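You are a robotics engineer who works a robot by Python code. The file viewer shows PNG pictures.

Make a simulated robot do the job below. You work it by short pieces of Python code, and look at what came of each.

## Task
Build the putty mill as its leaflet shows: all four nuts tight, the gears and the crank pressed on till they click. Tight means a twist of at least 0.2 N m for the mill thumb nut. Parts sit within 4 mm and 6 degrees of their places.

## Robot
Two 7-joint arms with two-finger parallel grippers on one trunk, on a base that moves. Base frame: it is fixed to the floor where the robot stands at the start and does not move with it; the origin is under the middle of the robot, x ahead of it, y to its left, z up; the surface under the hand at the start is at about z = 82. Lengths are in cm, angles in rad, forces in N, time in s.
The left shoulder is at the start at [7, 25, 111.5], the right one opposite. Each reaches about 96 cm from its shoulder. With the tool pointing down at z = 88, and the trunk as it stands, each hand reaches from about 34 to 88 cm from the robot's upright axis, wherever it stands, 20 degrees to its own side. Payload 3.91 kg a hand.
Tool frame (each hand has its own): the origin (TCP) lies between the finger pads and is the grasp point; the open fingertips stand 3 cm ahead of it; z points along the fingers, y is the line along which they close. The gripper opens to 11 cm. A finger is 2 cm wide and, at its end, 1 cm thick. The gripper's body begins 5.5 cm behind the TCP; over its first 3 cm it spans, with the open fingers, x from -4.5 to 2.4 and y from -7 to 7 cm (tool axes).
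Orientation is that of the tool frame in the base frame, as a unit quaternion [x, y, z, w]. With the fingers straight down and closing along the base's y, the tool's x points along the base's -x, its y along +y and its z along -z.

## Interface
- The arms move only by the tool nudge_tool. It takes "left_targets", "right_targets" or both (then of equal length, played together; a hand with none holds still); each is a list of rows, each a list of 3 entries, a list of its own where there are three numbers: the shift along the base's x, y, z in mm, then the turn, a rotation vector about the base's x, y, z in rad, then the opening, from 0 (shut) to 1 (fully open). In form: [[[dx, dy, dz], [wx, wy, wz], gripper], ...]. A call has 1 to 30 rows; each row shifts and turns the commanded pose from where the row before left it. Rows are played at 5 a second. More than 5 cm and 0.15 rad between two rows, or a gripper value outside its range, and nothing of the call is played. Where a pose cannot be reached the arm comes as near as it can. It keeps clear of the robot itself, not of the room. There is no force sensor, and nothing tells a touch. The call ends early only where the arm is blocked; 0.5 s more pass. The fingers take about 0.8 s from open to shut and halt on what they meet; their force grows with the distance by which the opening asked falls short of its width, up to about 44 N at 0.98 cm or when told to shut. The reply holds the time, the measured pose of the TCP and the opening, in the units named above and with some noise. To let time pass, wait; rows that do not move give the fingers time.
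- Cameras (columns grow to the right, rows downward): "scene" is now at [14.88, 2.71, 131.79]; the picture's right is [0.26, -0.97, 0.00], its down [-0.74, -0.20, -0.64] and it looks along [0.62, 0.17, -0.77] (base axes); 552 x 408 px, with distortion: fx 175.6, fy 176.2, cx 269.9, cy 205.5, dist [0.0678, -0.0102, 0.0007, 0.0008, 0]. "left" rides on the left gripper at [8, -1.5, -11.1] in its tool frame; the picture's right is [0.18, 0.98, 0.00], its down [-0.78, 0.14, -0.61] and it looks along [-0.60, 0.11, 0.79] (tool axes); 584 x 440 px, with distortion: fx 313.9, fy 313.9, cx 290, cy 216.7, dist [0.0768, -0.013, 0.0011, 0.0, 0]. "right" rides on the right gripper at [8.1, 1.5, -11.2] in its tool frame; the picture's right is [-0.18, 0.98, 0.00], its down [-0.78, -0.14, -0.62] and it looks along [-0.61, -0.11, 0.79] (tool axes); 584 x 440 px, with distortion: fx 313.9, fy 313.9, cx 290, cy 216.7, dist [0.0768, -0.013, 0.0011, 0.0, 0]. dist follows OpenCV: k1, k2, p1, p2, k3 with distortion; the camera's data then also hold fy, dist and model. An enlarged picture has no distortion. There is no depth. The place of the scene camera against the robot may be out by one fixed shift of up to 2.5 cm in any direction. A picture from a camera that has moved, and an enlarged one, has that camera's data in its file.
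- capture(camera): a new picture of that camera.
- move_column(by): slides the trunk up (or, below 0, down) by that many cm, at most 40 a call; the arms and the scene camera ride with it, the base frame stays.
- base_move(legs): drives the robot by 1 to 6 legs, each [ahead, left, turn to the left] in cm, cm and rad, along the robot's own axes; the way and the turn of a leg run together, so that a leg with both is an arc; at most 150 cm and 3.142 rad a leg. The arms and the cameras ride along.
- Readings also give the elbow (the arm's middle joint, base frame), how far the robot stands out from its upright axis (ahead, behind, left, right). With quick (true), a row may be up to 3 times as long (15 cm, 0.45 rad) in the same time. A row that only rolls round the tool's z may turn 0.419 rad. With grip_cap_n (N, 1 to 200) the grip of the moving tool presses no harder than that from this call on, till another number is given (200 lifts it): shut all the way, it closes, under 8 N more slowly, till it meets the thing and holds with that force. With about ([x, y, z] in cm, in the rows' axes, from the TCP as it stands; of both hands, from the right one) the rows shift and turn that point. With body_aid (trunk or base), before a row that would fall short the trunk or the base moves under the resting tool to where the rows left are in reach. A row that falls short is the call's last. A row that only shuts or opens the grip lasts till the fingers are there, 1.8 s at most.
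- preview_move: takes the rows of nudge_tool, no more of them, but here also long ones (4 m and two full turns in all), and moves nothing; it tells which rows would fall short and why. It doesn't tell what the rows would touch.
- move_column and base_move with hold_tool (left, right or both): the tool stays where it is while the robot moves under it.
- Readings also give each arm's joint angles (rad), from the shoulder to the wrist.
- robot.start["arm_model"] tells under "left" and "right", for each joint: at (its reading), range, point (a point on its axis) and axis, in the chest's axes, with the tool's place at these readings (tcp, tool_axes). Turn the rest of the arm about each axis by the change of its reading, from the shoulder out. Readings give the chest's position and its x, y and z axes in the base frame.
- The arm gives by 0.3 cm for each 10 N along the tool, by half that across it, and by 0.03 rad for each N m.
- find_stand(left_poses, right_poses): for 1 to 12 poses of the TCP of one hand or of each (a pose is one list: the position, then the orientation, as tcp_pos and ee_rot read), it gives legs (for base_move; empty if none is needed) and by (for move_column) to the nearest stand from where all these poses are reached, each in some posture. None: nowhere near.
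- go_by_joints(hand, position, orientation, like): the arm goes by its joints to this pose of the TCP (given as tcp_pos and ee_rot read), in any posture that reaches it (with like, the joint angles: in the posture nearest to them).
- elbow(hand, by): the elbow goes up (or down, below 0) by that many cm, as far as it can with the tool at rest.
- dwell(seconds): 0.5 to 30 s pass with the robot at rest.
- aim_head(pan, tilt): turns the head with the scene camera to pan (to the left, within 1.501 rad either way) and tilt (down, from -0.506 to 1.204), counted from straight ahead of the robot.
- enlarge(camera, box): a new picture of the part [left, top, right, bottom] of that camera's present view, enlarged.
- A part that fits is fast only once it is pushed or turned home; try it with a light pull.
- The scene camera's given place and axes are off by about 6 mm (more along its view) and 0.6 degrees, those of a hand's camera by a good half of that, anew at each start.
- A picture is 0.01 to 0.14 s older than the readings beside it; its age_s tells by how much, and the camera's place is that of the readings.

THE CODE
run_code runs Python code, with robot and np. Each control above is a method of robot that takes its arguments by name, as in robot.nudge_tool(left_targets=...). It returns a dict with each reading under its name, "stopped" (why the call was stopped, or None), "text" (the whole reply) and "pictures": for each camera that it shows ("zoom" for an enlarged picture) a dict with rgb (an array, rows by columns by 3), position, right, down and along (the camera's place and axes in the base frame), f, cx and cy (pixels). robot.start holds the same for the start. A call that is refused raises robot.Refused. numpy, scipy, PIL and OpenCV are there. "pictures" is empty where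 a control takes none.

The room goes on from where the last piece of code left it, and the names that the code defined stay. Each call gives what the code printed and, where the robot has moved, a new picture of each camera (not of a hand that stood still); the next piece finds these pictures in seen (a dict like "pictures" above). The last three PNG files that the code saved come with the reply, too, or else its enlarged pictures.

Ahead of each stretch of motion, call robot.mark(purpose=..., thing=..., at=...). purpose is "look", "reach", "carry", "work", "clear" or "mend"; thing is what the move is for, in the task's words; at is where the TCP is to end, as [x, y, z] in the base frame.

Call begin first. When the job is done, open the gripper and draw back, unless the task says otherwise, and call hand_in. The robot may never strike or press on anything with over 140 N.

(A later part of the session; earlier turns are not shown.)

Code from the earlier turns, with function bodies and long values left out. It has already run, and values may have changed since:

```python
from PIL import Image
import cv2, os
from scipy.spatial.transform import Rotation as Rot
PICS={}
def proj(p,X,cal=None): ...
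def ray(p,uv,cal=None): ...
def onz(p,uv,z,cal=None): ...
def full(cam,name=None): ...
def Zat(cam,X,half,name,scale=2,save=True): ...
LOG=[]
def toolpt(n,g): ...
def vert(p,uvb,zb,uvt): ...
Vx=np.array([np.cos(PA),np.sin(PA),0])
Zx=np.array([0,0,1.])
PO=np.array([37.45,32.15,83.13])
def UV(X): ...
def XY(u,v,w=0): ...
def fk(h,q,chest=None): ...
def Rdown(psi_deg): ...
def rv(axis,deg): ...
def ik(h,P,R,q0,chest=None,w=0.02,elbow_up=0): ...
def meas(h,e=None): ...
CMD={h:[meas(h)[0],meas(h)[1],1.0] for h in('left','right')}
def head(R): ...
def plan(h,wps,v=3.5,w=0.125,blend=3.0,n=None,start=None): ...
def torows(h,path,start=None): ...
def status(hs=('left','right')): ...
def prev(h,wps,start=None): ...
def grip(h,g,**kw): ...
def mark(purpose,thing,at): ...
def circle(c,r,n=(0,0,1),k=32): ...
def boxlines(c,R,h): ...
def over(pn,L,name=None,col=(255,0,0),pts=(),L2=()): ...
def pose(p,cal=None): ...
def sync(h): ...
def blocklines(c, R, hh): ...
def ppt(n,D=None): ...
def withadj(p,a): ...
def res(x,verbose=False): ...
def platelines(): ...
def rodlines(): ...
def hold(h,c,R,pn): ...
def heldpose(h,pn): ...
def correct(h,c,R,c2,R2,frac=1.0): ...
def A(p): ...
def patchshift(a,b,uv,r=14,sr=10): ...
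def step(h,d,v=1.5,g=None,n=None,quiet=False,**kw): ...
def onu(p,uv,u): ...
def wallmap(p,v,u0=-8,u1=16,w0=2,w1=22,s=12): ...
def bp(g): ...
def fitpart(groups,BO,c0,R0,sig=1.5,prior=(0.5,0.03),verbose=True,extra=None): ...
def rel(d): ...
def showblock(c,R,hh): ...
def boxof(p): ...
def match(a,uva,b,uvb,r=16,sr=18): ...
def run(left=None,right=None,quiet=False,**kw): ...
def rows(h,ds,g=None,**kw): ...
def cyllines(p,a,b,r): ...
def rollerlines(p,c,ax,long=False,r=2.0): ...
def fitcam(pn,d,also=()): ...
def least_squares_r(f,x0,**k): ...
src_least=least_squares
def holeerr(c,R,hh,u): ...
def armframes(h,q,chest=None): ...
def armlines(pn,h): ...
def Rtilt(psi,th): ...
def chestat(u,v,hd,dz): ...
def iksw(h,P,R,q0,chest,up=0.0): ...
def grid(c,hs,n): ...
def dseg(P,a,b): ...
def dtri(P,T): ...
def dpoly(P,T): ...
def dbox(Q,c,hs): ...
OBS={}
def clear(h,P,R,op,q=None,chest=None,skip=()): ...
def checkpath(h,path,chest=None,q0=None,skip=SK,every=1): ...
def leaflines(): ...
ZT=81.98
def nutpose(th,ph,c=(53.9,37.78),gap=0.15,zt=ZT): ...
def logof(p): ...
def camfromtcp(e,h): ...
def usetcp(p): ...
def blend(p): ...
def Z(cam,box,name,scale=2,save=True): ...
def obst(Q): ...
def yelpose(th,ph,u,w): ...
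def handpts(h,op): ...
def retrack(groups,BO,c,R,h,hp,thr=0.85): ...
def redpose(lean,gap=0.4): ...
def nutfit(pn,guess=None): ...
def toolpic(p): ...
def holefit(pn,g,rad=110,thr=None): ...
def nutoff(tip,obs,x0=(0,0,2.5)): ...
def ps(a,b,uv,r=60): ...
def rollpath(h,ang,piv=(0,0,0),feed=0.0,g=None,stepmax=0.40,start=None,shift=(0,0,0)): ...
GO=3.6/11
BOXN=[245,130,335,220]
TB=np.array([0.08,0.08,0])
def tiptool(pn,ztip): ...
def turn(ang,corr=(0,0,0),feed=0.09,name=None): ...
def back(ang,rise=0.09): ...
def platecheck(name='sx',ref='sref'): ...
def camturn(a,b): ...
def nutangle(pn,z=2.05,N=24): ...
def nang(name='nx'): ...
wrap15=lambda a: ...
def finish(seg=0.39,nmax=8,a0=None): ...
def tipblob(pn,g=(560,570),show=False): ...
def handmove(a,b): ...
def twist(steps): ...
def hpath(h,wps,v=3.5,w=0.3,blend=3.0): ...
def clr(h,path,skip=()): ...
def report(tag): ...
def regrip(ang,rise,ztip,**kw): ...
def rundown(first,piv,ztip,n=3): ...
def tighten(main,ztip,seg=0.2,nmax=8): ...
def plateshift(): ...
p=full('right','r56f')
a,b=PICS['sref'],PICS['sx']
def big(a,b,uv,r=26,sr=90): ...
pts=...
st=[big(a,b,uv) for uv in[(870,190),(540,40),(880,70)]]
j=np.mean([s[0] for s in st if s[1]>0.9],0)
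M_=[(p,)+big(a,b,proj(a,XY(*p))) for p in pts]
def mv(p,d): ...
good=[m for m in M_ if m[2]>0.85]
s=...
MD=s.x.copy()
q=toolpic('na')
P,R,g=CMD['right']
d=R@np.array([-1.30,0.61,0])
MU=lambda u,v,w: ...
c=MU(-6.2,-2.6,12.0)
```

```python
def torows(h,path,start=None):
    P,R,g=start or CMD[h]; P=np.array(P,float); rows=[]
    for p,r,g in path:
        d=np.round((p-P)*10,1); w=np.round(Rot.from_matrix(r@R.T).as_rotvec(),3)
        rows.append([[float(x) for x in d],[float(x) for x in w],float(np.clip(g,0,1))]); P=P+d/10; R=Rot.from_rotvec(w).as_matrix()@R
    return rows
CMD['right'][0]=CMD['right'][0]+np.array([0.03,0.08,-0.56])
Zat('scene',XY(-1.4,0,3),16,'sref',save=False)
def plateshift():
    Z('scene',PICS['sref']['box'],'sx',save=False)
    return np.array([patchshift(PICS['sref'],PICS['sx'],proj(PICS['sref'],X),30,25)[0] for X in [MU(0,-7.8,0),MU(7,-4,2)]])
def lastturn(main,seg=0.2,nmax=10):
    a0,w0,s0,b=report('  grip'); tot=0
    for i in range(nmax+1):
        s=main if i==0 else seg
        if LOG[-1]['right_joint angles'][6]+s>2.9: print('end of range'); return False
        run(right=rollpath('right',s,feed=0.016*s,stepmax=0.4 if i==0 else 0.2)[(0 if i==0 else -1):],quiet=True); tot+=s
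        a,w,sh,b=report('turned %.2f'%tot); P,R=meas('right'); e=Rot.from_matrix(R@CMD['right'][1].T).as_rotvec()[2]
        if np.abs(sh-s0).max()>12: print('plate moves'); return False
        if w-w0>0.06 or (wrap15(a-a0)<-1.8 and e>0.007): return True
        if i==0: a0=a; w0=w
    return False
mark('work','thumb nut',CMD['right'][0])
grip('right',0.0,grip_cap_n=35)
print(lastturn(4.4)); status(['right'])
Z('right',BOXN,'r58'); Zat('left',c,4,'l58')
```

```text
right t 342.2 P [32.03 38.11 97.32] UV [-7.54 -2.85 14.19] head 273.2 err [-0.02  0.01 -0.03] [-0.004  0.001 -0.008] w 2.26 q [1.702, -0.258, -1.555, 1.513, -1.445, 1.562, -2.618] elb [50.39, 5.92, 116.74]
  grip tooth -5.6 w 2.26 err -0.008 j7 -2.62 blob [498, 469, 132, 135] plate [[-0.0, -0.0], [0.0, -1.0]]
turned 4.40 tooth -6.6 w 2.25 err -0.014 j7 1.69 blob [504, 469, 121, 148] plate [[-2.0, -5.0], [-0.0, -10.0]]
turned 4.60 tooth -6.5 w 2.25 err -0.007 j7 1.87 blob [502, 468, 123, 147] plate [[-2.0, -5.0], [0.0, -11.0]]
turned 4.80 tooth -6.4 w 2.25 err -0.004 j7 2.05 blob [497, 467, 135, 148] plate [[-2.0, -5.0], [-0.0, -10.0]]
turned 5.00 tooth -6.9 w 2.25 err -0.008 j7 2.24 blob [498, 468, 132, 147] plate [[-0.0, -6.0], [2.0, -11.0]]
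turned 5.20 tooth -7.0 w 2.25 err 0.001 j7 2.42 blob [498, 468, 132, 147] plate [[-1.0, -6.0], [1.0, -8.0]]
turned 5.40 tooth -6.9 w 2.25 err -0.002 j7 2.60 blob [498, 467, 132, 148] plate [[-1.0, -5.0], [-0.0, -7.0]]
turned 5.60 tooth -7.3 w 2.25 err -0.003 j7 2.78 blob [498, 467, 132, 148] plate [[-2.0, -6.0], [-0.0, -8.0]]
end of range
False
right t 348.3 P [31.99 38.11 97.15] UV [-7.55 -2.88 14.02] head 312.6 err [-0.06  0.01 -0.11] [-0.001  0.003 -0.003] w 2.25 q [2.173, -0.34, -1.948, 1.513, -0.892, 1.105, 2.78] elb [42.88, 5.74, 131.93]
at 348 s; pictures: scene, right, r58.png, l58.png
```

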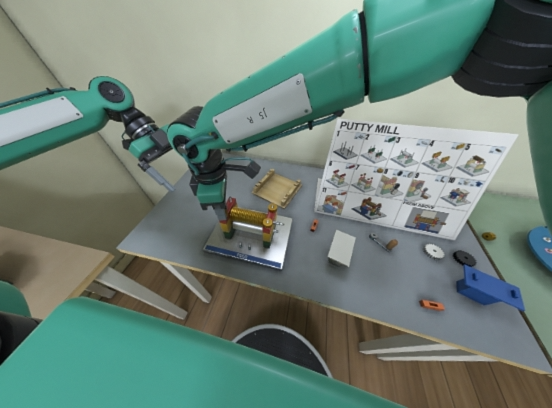

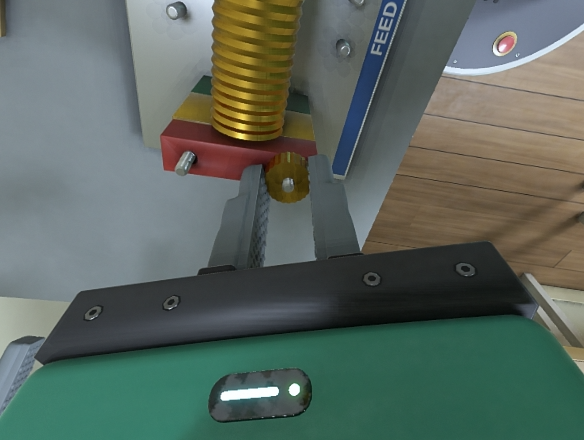

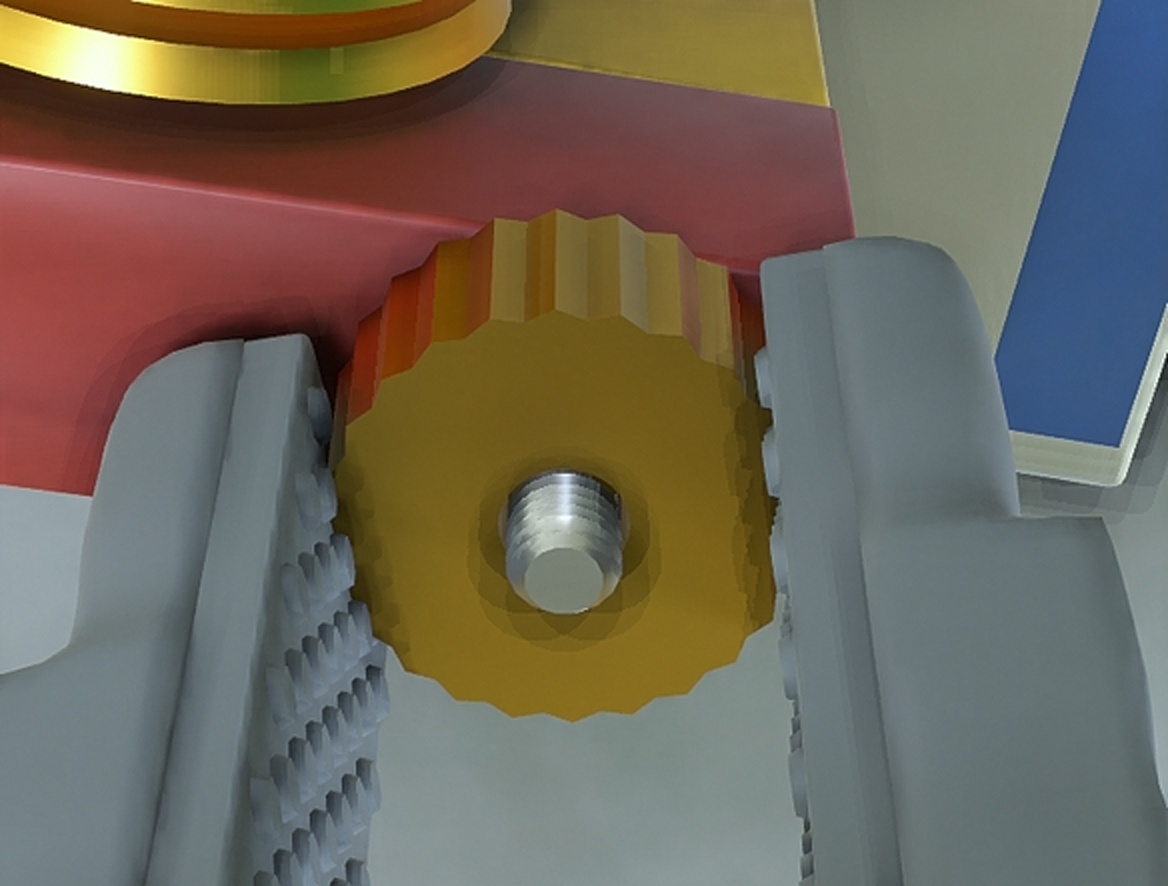

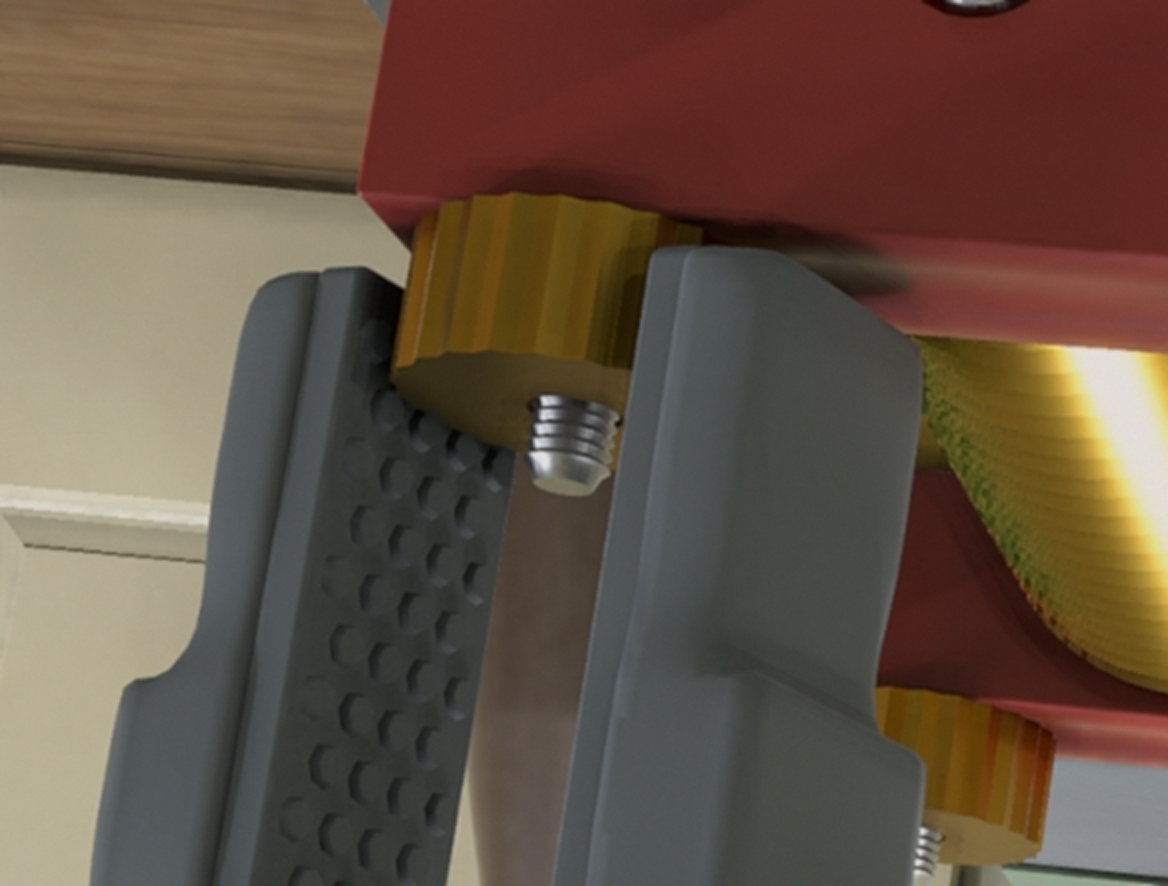

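```python
mark('work','thumb nut',CMD['right'][0])
regrip(np.radians(135),0.0,1.8,grip_cap_n=35)
print(lastturn(0.2,0.2,9)); status(['right'])
Z('right',BOXN,'r59'); Zat('left',c,4,'l59')
```

```text
offset [-0.07  0.13]
  grip tooth -6.5 w 2.22 err -0.001 j7 0.58 blob [501, 478, 131, 144] plate [[-1.0, -5.0], [0.0, -5.0]]
turned 0.20 tooth -6.5 w 2.22 err -0.001 j7 0.77 blob [501, 478, 132, 145] plate [[-1.0, -4.0], [0.0, -4.0]]
turned 0.40 tooth -6.7 w 2.22 err -0.007 j7 0.97 blob [501, 478, 131, 145] plate [[-1.0, -4.0], [0.0, -4.0]]
turned 0.60 tooth -6.6 w 2.22 err -0.007 j7 1.16 blob [501, 478, 131, 146] plate [[-1.0, -4.0], [2.0, -11.0]]
turned 0.80 tooth -6.4 w 2.22 err 0.003 j7 1.34 blob [504, 477, 130, 148] plate [[-1.0, -5.0], [2.0, -11.0]]
turned 1.00 tooth -7.4 w 2.22 err 0.000 j7 1.54 blob [506, 477, 121, 148] plate [[-1.0, -5.0], [0.0, -6.0]]
turned 1.20 tooth 7.2 w 2.22 err 0.002 j7 1.72 blob [509, 478, 116, 148] plate [[-1.0, -5.0], [2.0, -12.0]]
turned 1.40 tooth 5.3 w 2.24 err 0.008 j7 1.91 blob [508, 480, 120, 150] plate [[-1.0, -5.0], [0.0, -6.0]]
True
right t 355.9 P [32.02 38.05 97.15] UV [-7.48 -2.88 14.02] head 8.0 err [-0.13  0.01 -0.08] [-0.004  0.002  0.008] w 2.24 q [2.026, -0.295, -1.826, 1.511, -1.086, 1.241, 1.908] elb [46.33, 5.65, 127.54]
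at 356 s; pictures: scene, right, r59.png, l59.png
```

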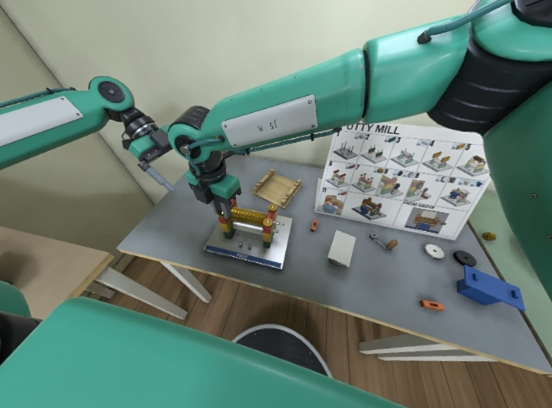

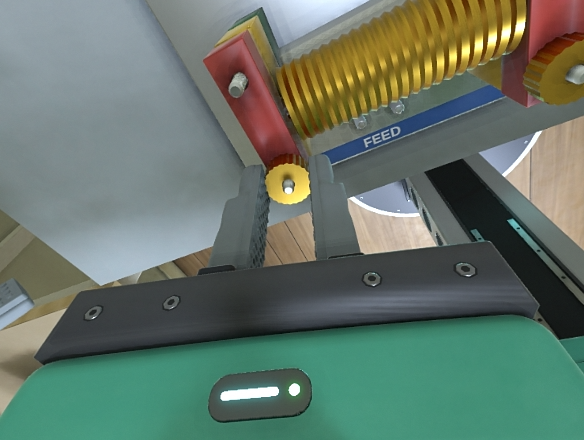

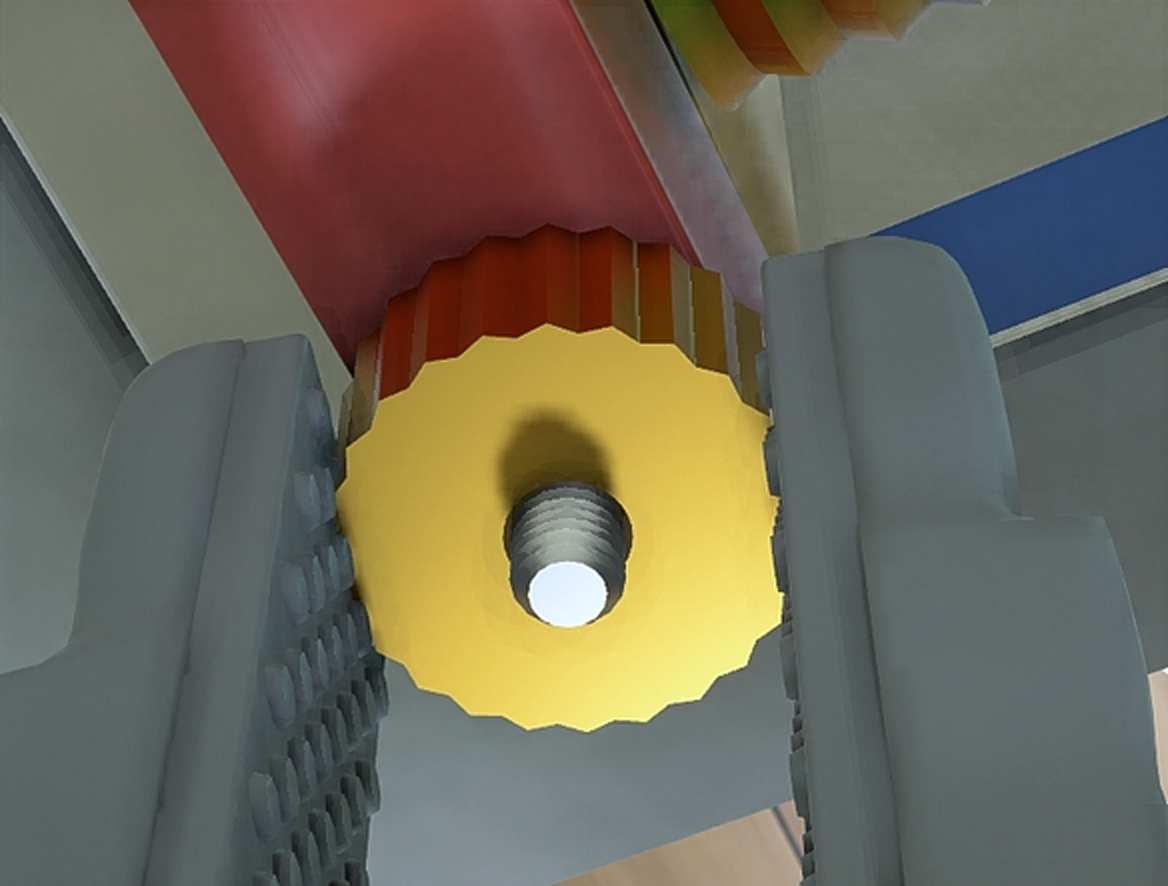

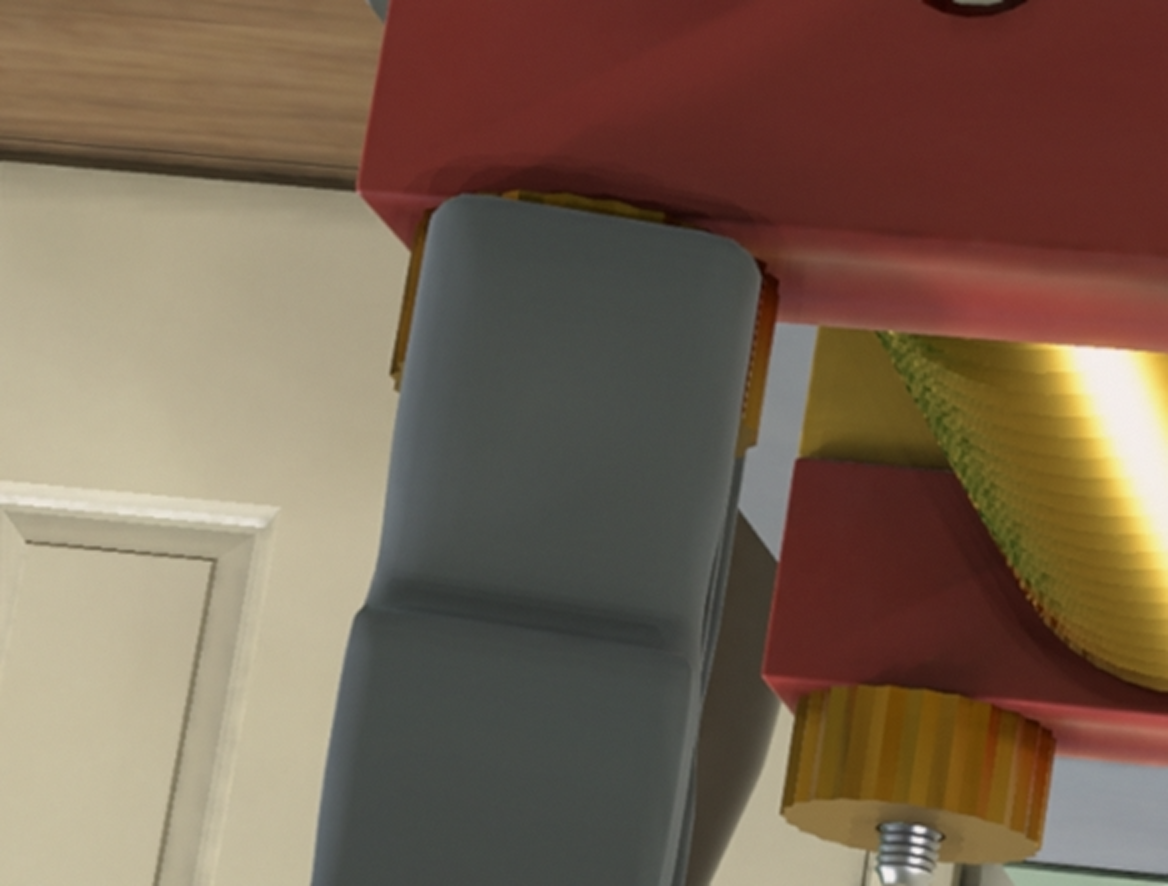

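```python
mark('work','thumb nut',CMD['right'][0])
run(right=rollpath('right',0.09,stepmax=0.2)[-1:],quiet=True); report('more')
p=A(Zat('scene',XY(68.7,18.2,0),12,'s60'))
```

```text
more tooth 4.5 w 2.25 err 0.012 j7 1.98 blob [507, 482, 123, 151] plate [[-1.0, -5.0], [2.0, -12.0]]
at 356 s; pictures: scene, right, s60.png
```

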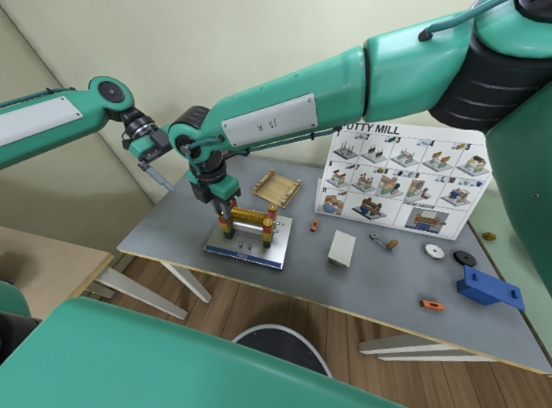

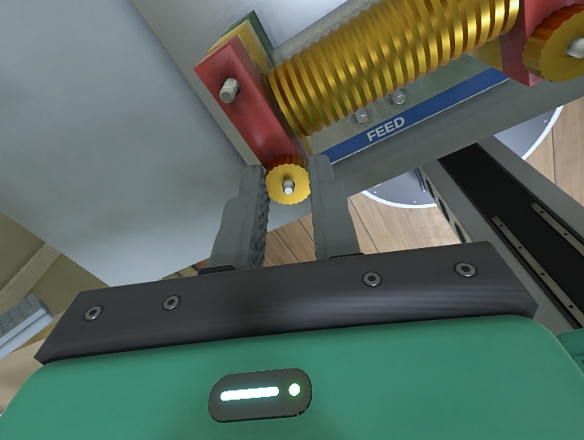

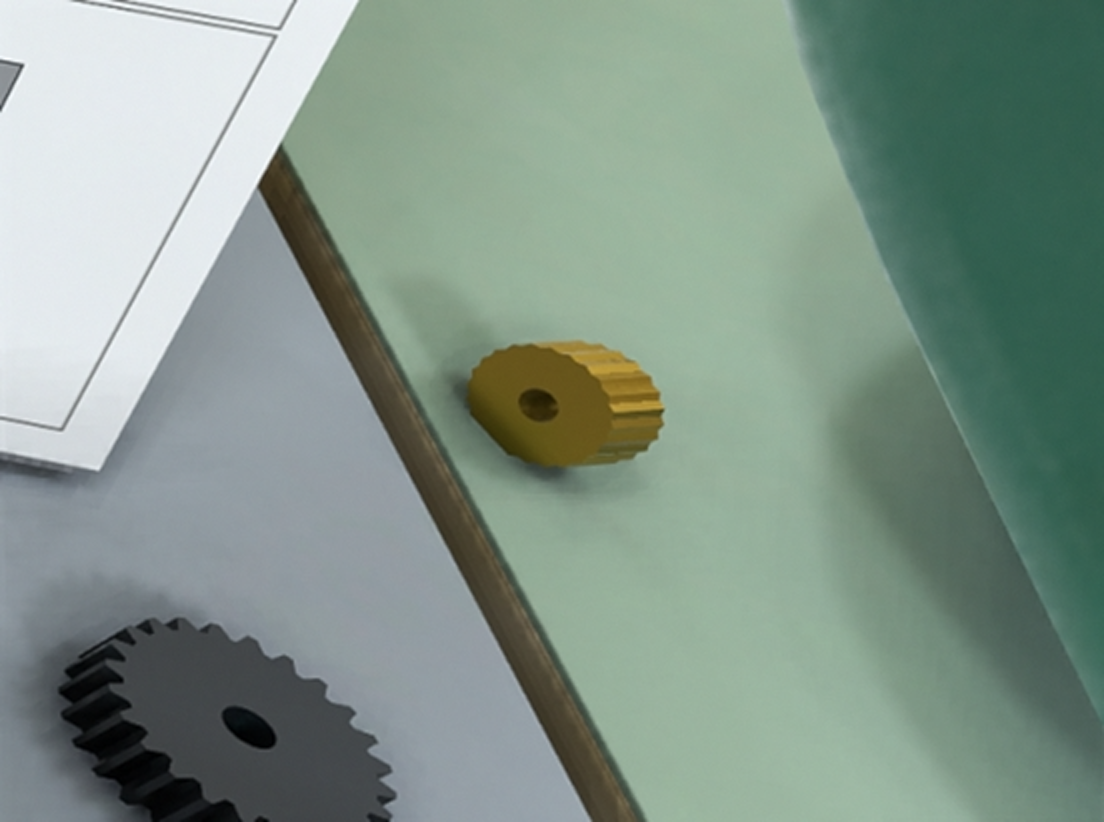

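```python
P,R,g=CMD['right']; h0=(head(R)+180)%360-180
hov=XY(69.3,18.4,8.0); G35=3.5/11
path=hpath('right',[(P,h0,GO),(P+4.5*Zx,h0+1,GO),(XY(38,2,19),25,G35),(XY(66,14,14),39,G35),(hov,40.8,G35)],v=4.0,w=0.135,blend=2.5)
print(len(path),clr('right',path[2:])); checkpath('right',path[2:]); print({k:v for k,v in OBS.items()})
```

```text
25 [(3.34, 'finger', 'mill'), (3.6, 'finger', 'nut4'), (4.0, 'finger', 'dial'), (4.75, 'cam', 'leaf'), (8.24, 'finger', 'blue')]
worst [((3.34, 'finger', 'mill'), 0, np.float64(0.0), [1.68, -0.17, -1.43, 1.6, -1.46, 1.69, 2.07]), ((3.37, 'finger', 'mill'), 1, np.float64(0.0), [1.68, -0.07, -1.43, 1.7, -1.44, 1.69, 2.04]), ((3.4, 'finger', 'mill'), 2, np.float64(0.0), [1.68, 0.02, -1.42, 1.79, -1.43, 1.69, 2.01])] max ik err 0.0 end q [1.53, 1.16, -1.55, 1.43, -1.58, 1.55, -0.06]
{'blue': ([57.8, 0.3, 1.9], [5.6, 4.4, 3.4]), 'white': ([26.3, -0.8, 1.9], [3.8, 5.2, 3]), 'crank': ([40, 7, 0.8], [4, 3, 2.3]), 'mill': ([0, 0, 6], [8, 4, 6.3]), 'gears': ([56, 8.4, -0.5], [6.1, 2.4, 0.7]), 'or2': ([47.7, -7.5, -0.45], [2.3, 0.8, 0.7]), 'nut3': ([46.8, -2.4, -0.5], [1.3, 1.3, 0.6]), 'red1': ([58.3, -9.4, 0], [4, 1.2, 1.1]), 'nut4': ([np.float64(68.7), np.float64(18.185), 0.1], [1.3, 1.3, 1.3]), 'cradle': ([2, 21, 0.5], [8.5, 8, 1.7])}
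at 356 s; pictures: none, as the robot has not moved
```

```python
mark('clear','thumb nut',P+4.5*Zx)
grip('right',GO,quiet=True)
mark('mend','thumb nut',XY(69.3,18.4,4))
run(right=path)
X0=XY(68.7,18.2,0.1)
Zat('right',X0,5,'r61'); A(Zat('scene',X0,12,'s61'))
```

```text
right t 363.0 P [ 79.82 -25.74  91.09] UV [69.42 18.08  7.96] head 40.7 err [-0.25 -0.23 -0.04] [ 0.002  0.001 -0.002] w 3.55 q [1.93, 1.133, -2.115, 1.454, -1.393, 1.372, -0.072] elb [49.36, -46.01, 117.05]
at 363 s; pictures: scene, right, r61.png, s61.png
```

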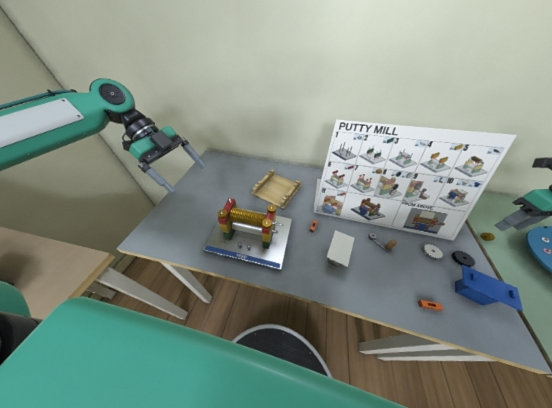

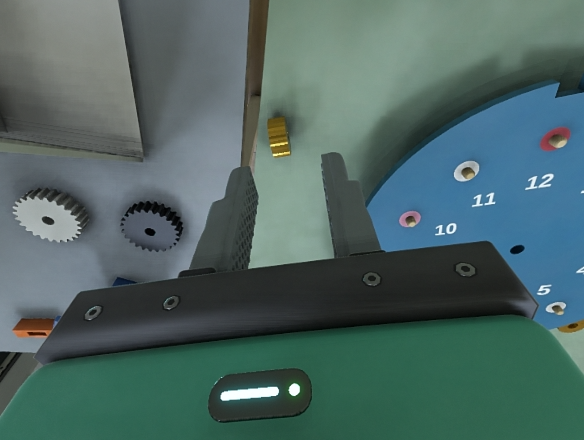

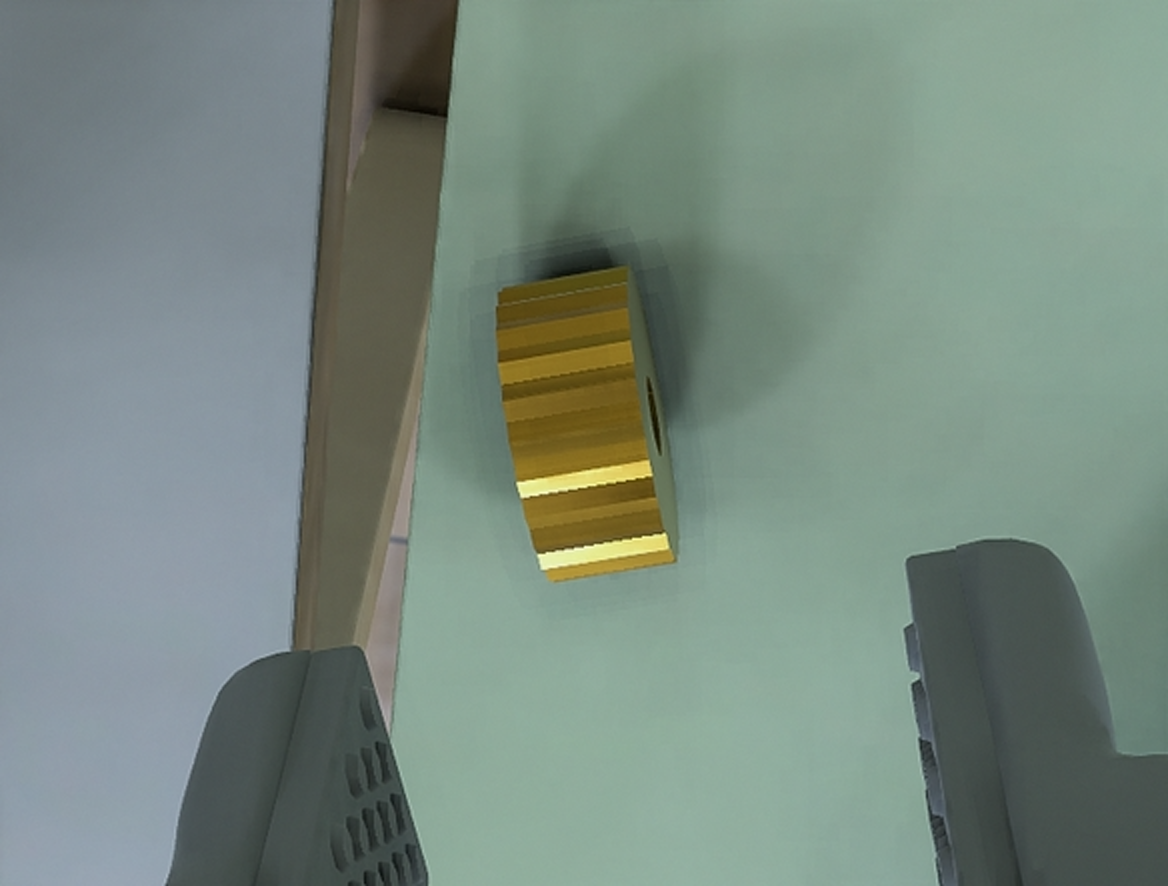

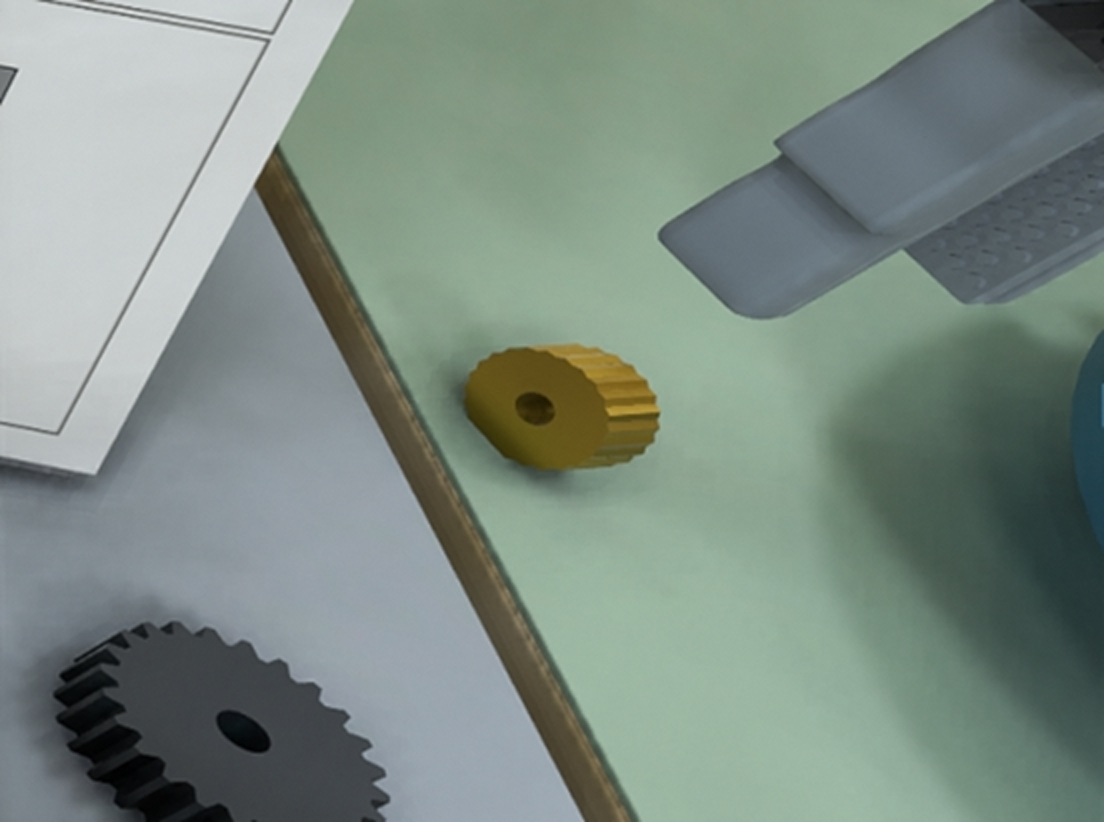

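```python
q=toolpic('r61'); P,R=meas('right'); zc=P[2]-ZT-1.18; print(zc)
for z in(zc-0.3,zc,zc+0.3):
    C=onz(q,(654,416),z); t0=pose(q)[1]; d1=ray(q,(628,267))[1]; d2=ray(q,(676,561))[1]; print(z,C-TB,2*np.linalg.norm(C-t0)*np.sin(np.arccos(d1@d2)/2))
print('edge dir',onz(q,(667,534),zc-1.2)-onz(q,(537,554),zc-1.2))
f=full('right','r61f'); qf=toolpic(f)
for uv in[(369,213),(400,168),(440,134)]: print('dial',onz(qf,uv,P[2]-PO[2]-3)-TB,UV(onz(f,uv,PO[2]+3)))
print('green edge',onz(q,(418,460),zc+1.18)-TB)
C=onz('r61',(654,416),ZT+1.18)-1.08*R[:,1]; print(UV(C),proj(PICS['s61'],C))
Z('right',[0,160,200,300],'r61g')
```

```text
7.93
7.63 [ 0.2802 -0.005   7.63  ] 2.4001430414818197
7.93 [ 0.1522 -0.0306  7.93  ] 2.4380704506175896
8.23 [ 0.0242 -0.0563  8.23  ] 2.47599785975336
edge dir [-0.0094  1.0867  0.    ]
dial [-4.7006  4.4628  4.96  ] [75.14 15.36  3.  ]
dial [-1.6849  6.2895  4.96  ] [75.87 18.83  3.  ]
dial [0.0356 8.2748 4.96  ] [77.18 21.12  3.  ]
green edge [-0.3934 -2.3191  9.11  ]
[68.3  18.04  0.03] [550.5198 398.3086]
at 363 s; pictures: r61g.png
```

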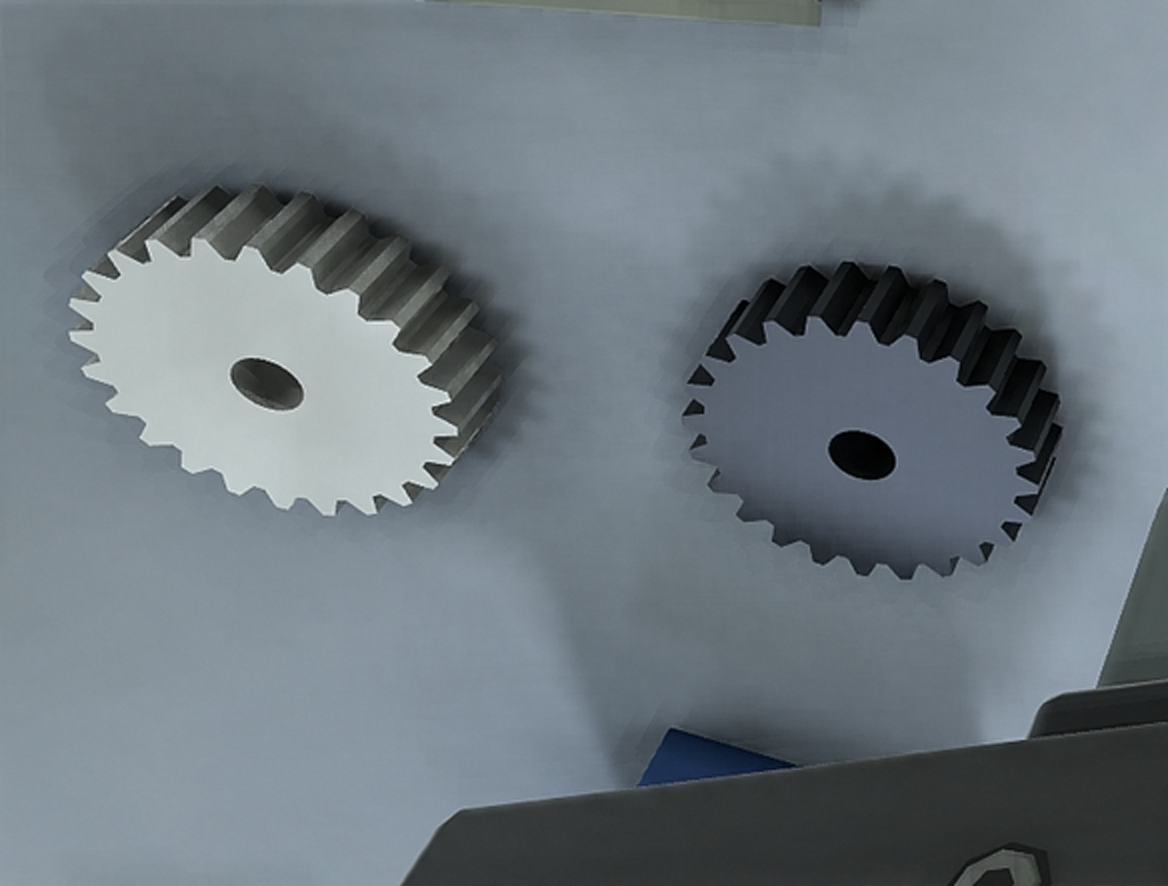

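```python
P,R,g=CMD['right']; p1=P+R@np.array([0.1,0,4.35]); p2=p1+R@np.array([0,1.8,0])
mark('mend','thumb nut',p2)
path=plan('right',[(p1,None,None)],v=1.8)
P0=CMD['right']; path+=[(p1+R@np.array([0,y,0]),R,g) for y in(0.35,0.7,1.0,1.3,1.6,1.8)]
run(right=path)
Z('right',[200,90,380,230],'r62')
```

```text
right t 365.6 P [ 81.21 -26.72  86.74] UV [70.85 19.02  3.61] head 40.7 err [-0.11  0.09 -0.04] [ 0.004  0.001 -0.002] w 3.55 q [1.831, 1.114, -2.112, 1.382, -1.393, 1.292, -0.12] elb [50.02, -45.37, 115.68]
at 366 s; pictures: scene, right, r62.png
```

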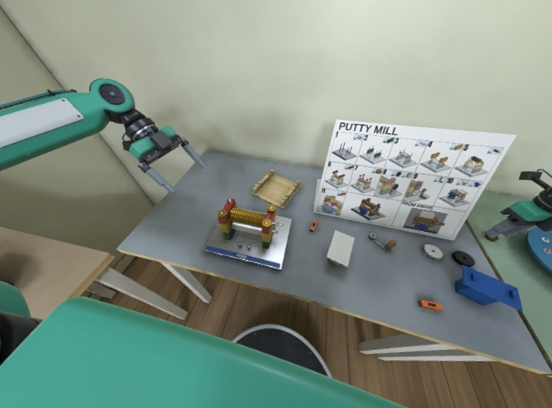

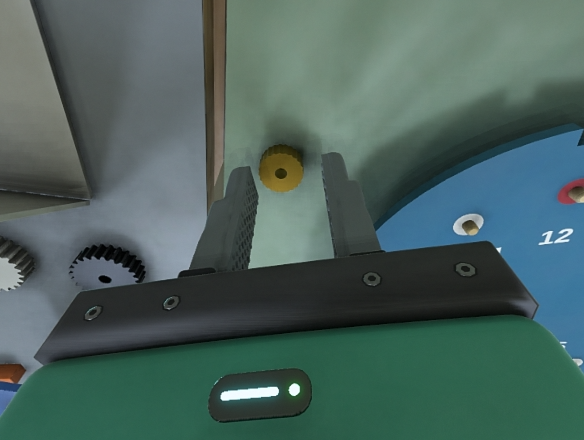

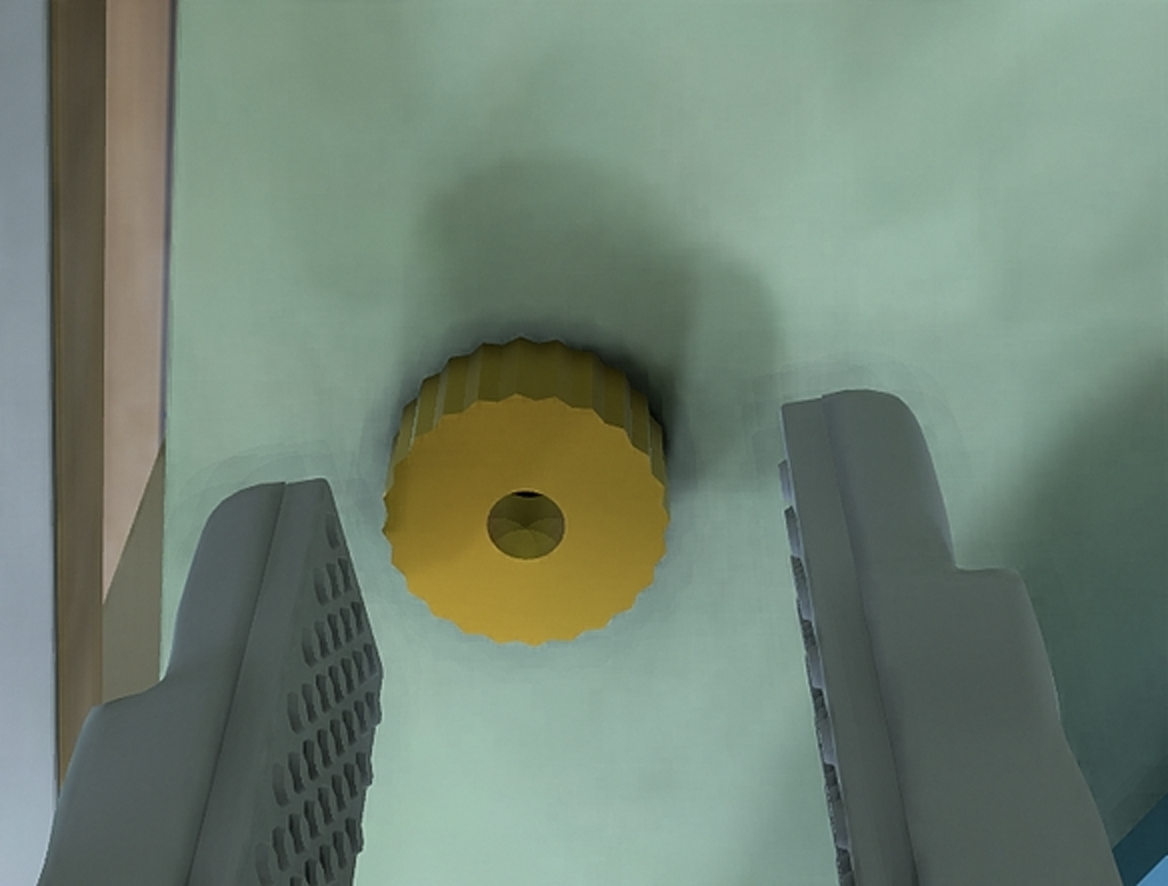

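```python
q=toolpic('r62'); e=holefit('r62',(526,524),55); print(e); P,R=meas('right'); z0=P[2]-ZT-1.08
for z in(z0-0.2,z0,z0+0.2): print(z,onz(q,e[0][0],z)-TB,np.linalg.norm(onz(q,(383,528),z)-onz(q,(670,518),z)))
X=onz(q,e[0][0],z0+0.05)-TB
P,R,g=CMD['right']; d=R@np.array([X[0],X[1],X[2]-2.18])
mark('reach','thumb nut',P+d)
rows('right',[d*np.array([0.6,0.6,0.15]),d*np.array([0.4,0.4,0.45]),d*np.array([0,0,0.4])])
grip('right',0.0,grip_cap_n=20)
Z('right',BOXN,'r63'); e=holefit('r63',(562,550),90); print(e,onz(toolpic('r63'),e[0][0],2.18)-TB)
```

```text
(((525.6589965820312, 524.9248657226562), (68.33842468261719, 78.10778045654297), 94.44038391113281), np.float64(1.0))
3.4799999999999907 [ 0.0233 -0.4065  3.48  ] 2.433732792245383
3.679999999999991 [-0.0893 -0.4338  3.68  ] 2.466544002298741
3.879999999999991 [-0.202 -0.461  3.88 ] 2.4993552123520986
right t 366.5 P [ 80.74 -26.6   85.27] UV [70.56 18.62  2.14] head 40.7 err [-0.2  -0.05  0.04] [ 0.001  0.003 -0.002] w 3.55 q [1.806, 1.114, -2.114, 1.393, -1.401, 1.265, -0.108] elb [50.26, -45.16, 115.24]
right t 367.8 P [ 80.75 -26.55  85.3 ] UV [70.52 18.65  2.17] head 40.6 err [-0.19  0.    0.07] [-0.002  0.006 -0.003] w 2.27 q [1.805, 1.11, -2.112, 1.389, -1.4, 1.269, -0.108] elb [50.1, -45.13, 115.11]
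(((566.9061889648438, 549.8516235351562), (110.96324157714844, 130.62867736816406), 91.13874816894531), np.float64(1.0)) [-0.026   0.0015  2.18  ]
at 368 s; pictures: scene, right, r63.png
```

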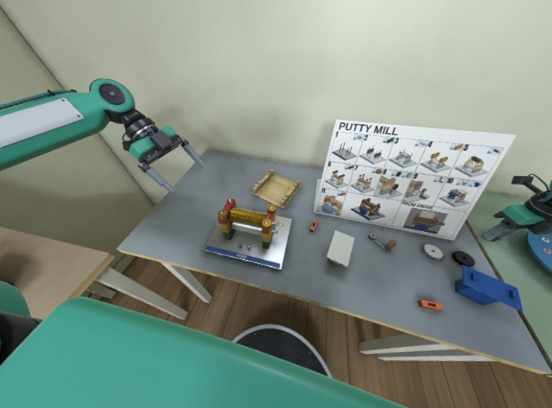

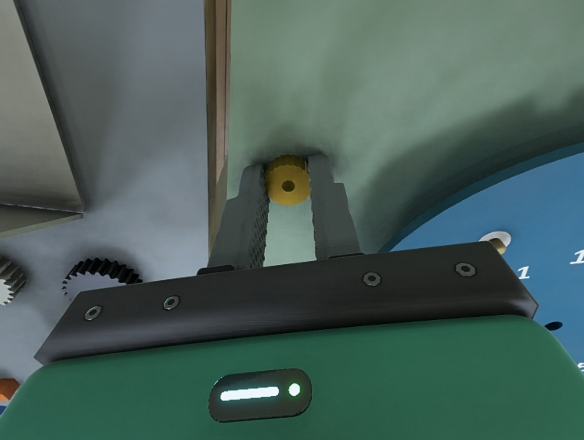

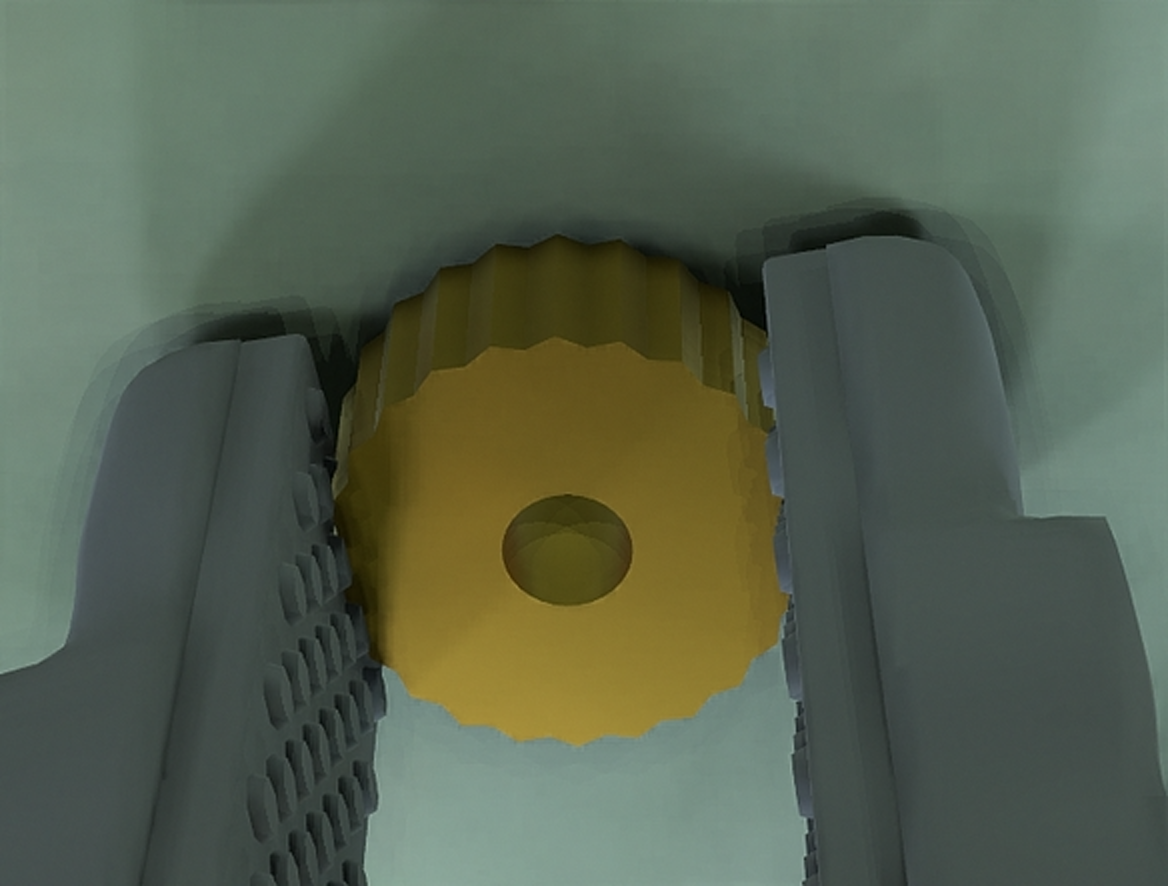

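```python
P,R,g=CMD['right']; tgt=XY(-7.52,2.36,16.6)
path=hpath('right',[(P,40.8,0),(P+8*Zx-1.0*Vx,45,0),(XY(55,7,18),78,0),(XY(-4.5,2.4,18.5),201,0),(tgt,205,0)],v=3.8,w=0.135,blend=2.5)
print(len(path),clr('right',path[1:],skip=[('finger','nut4')]))
mark('carry','thumb nut',tgt-2.2*Zx)
run(right=path)
c=MU(-6.2,2.6,12.5)
Zat('right',c,5,'r64'); Zat('left',c,3.5,'l64'); Zat('scene',c,7,'s64')
```

```text
27 [(1.3, 'finger', 'mill'), (3.68, 'finger', 'dial'), (3.81, 'cam', 'leaf'), (8.39, 'finger', 'blue'), (8.86, 'cam', 'gus51')]
right t 374.3 P [36.85 39.86 99.76] UV [-7.39  2.28 16.63] head 204.8 err [-0.03 -0.15  0.03] [ 0.002  0.002 -0.003] w 0.0 q [1.838, -0.246, -1.642, 1.384, -1.292, 1.482, -1.585] elb [49.83, 4.91, 121.64]
at 374 s; pictures: scene, right, r64.png, l64.png, s64.png
```

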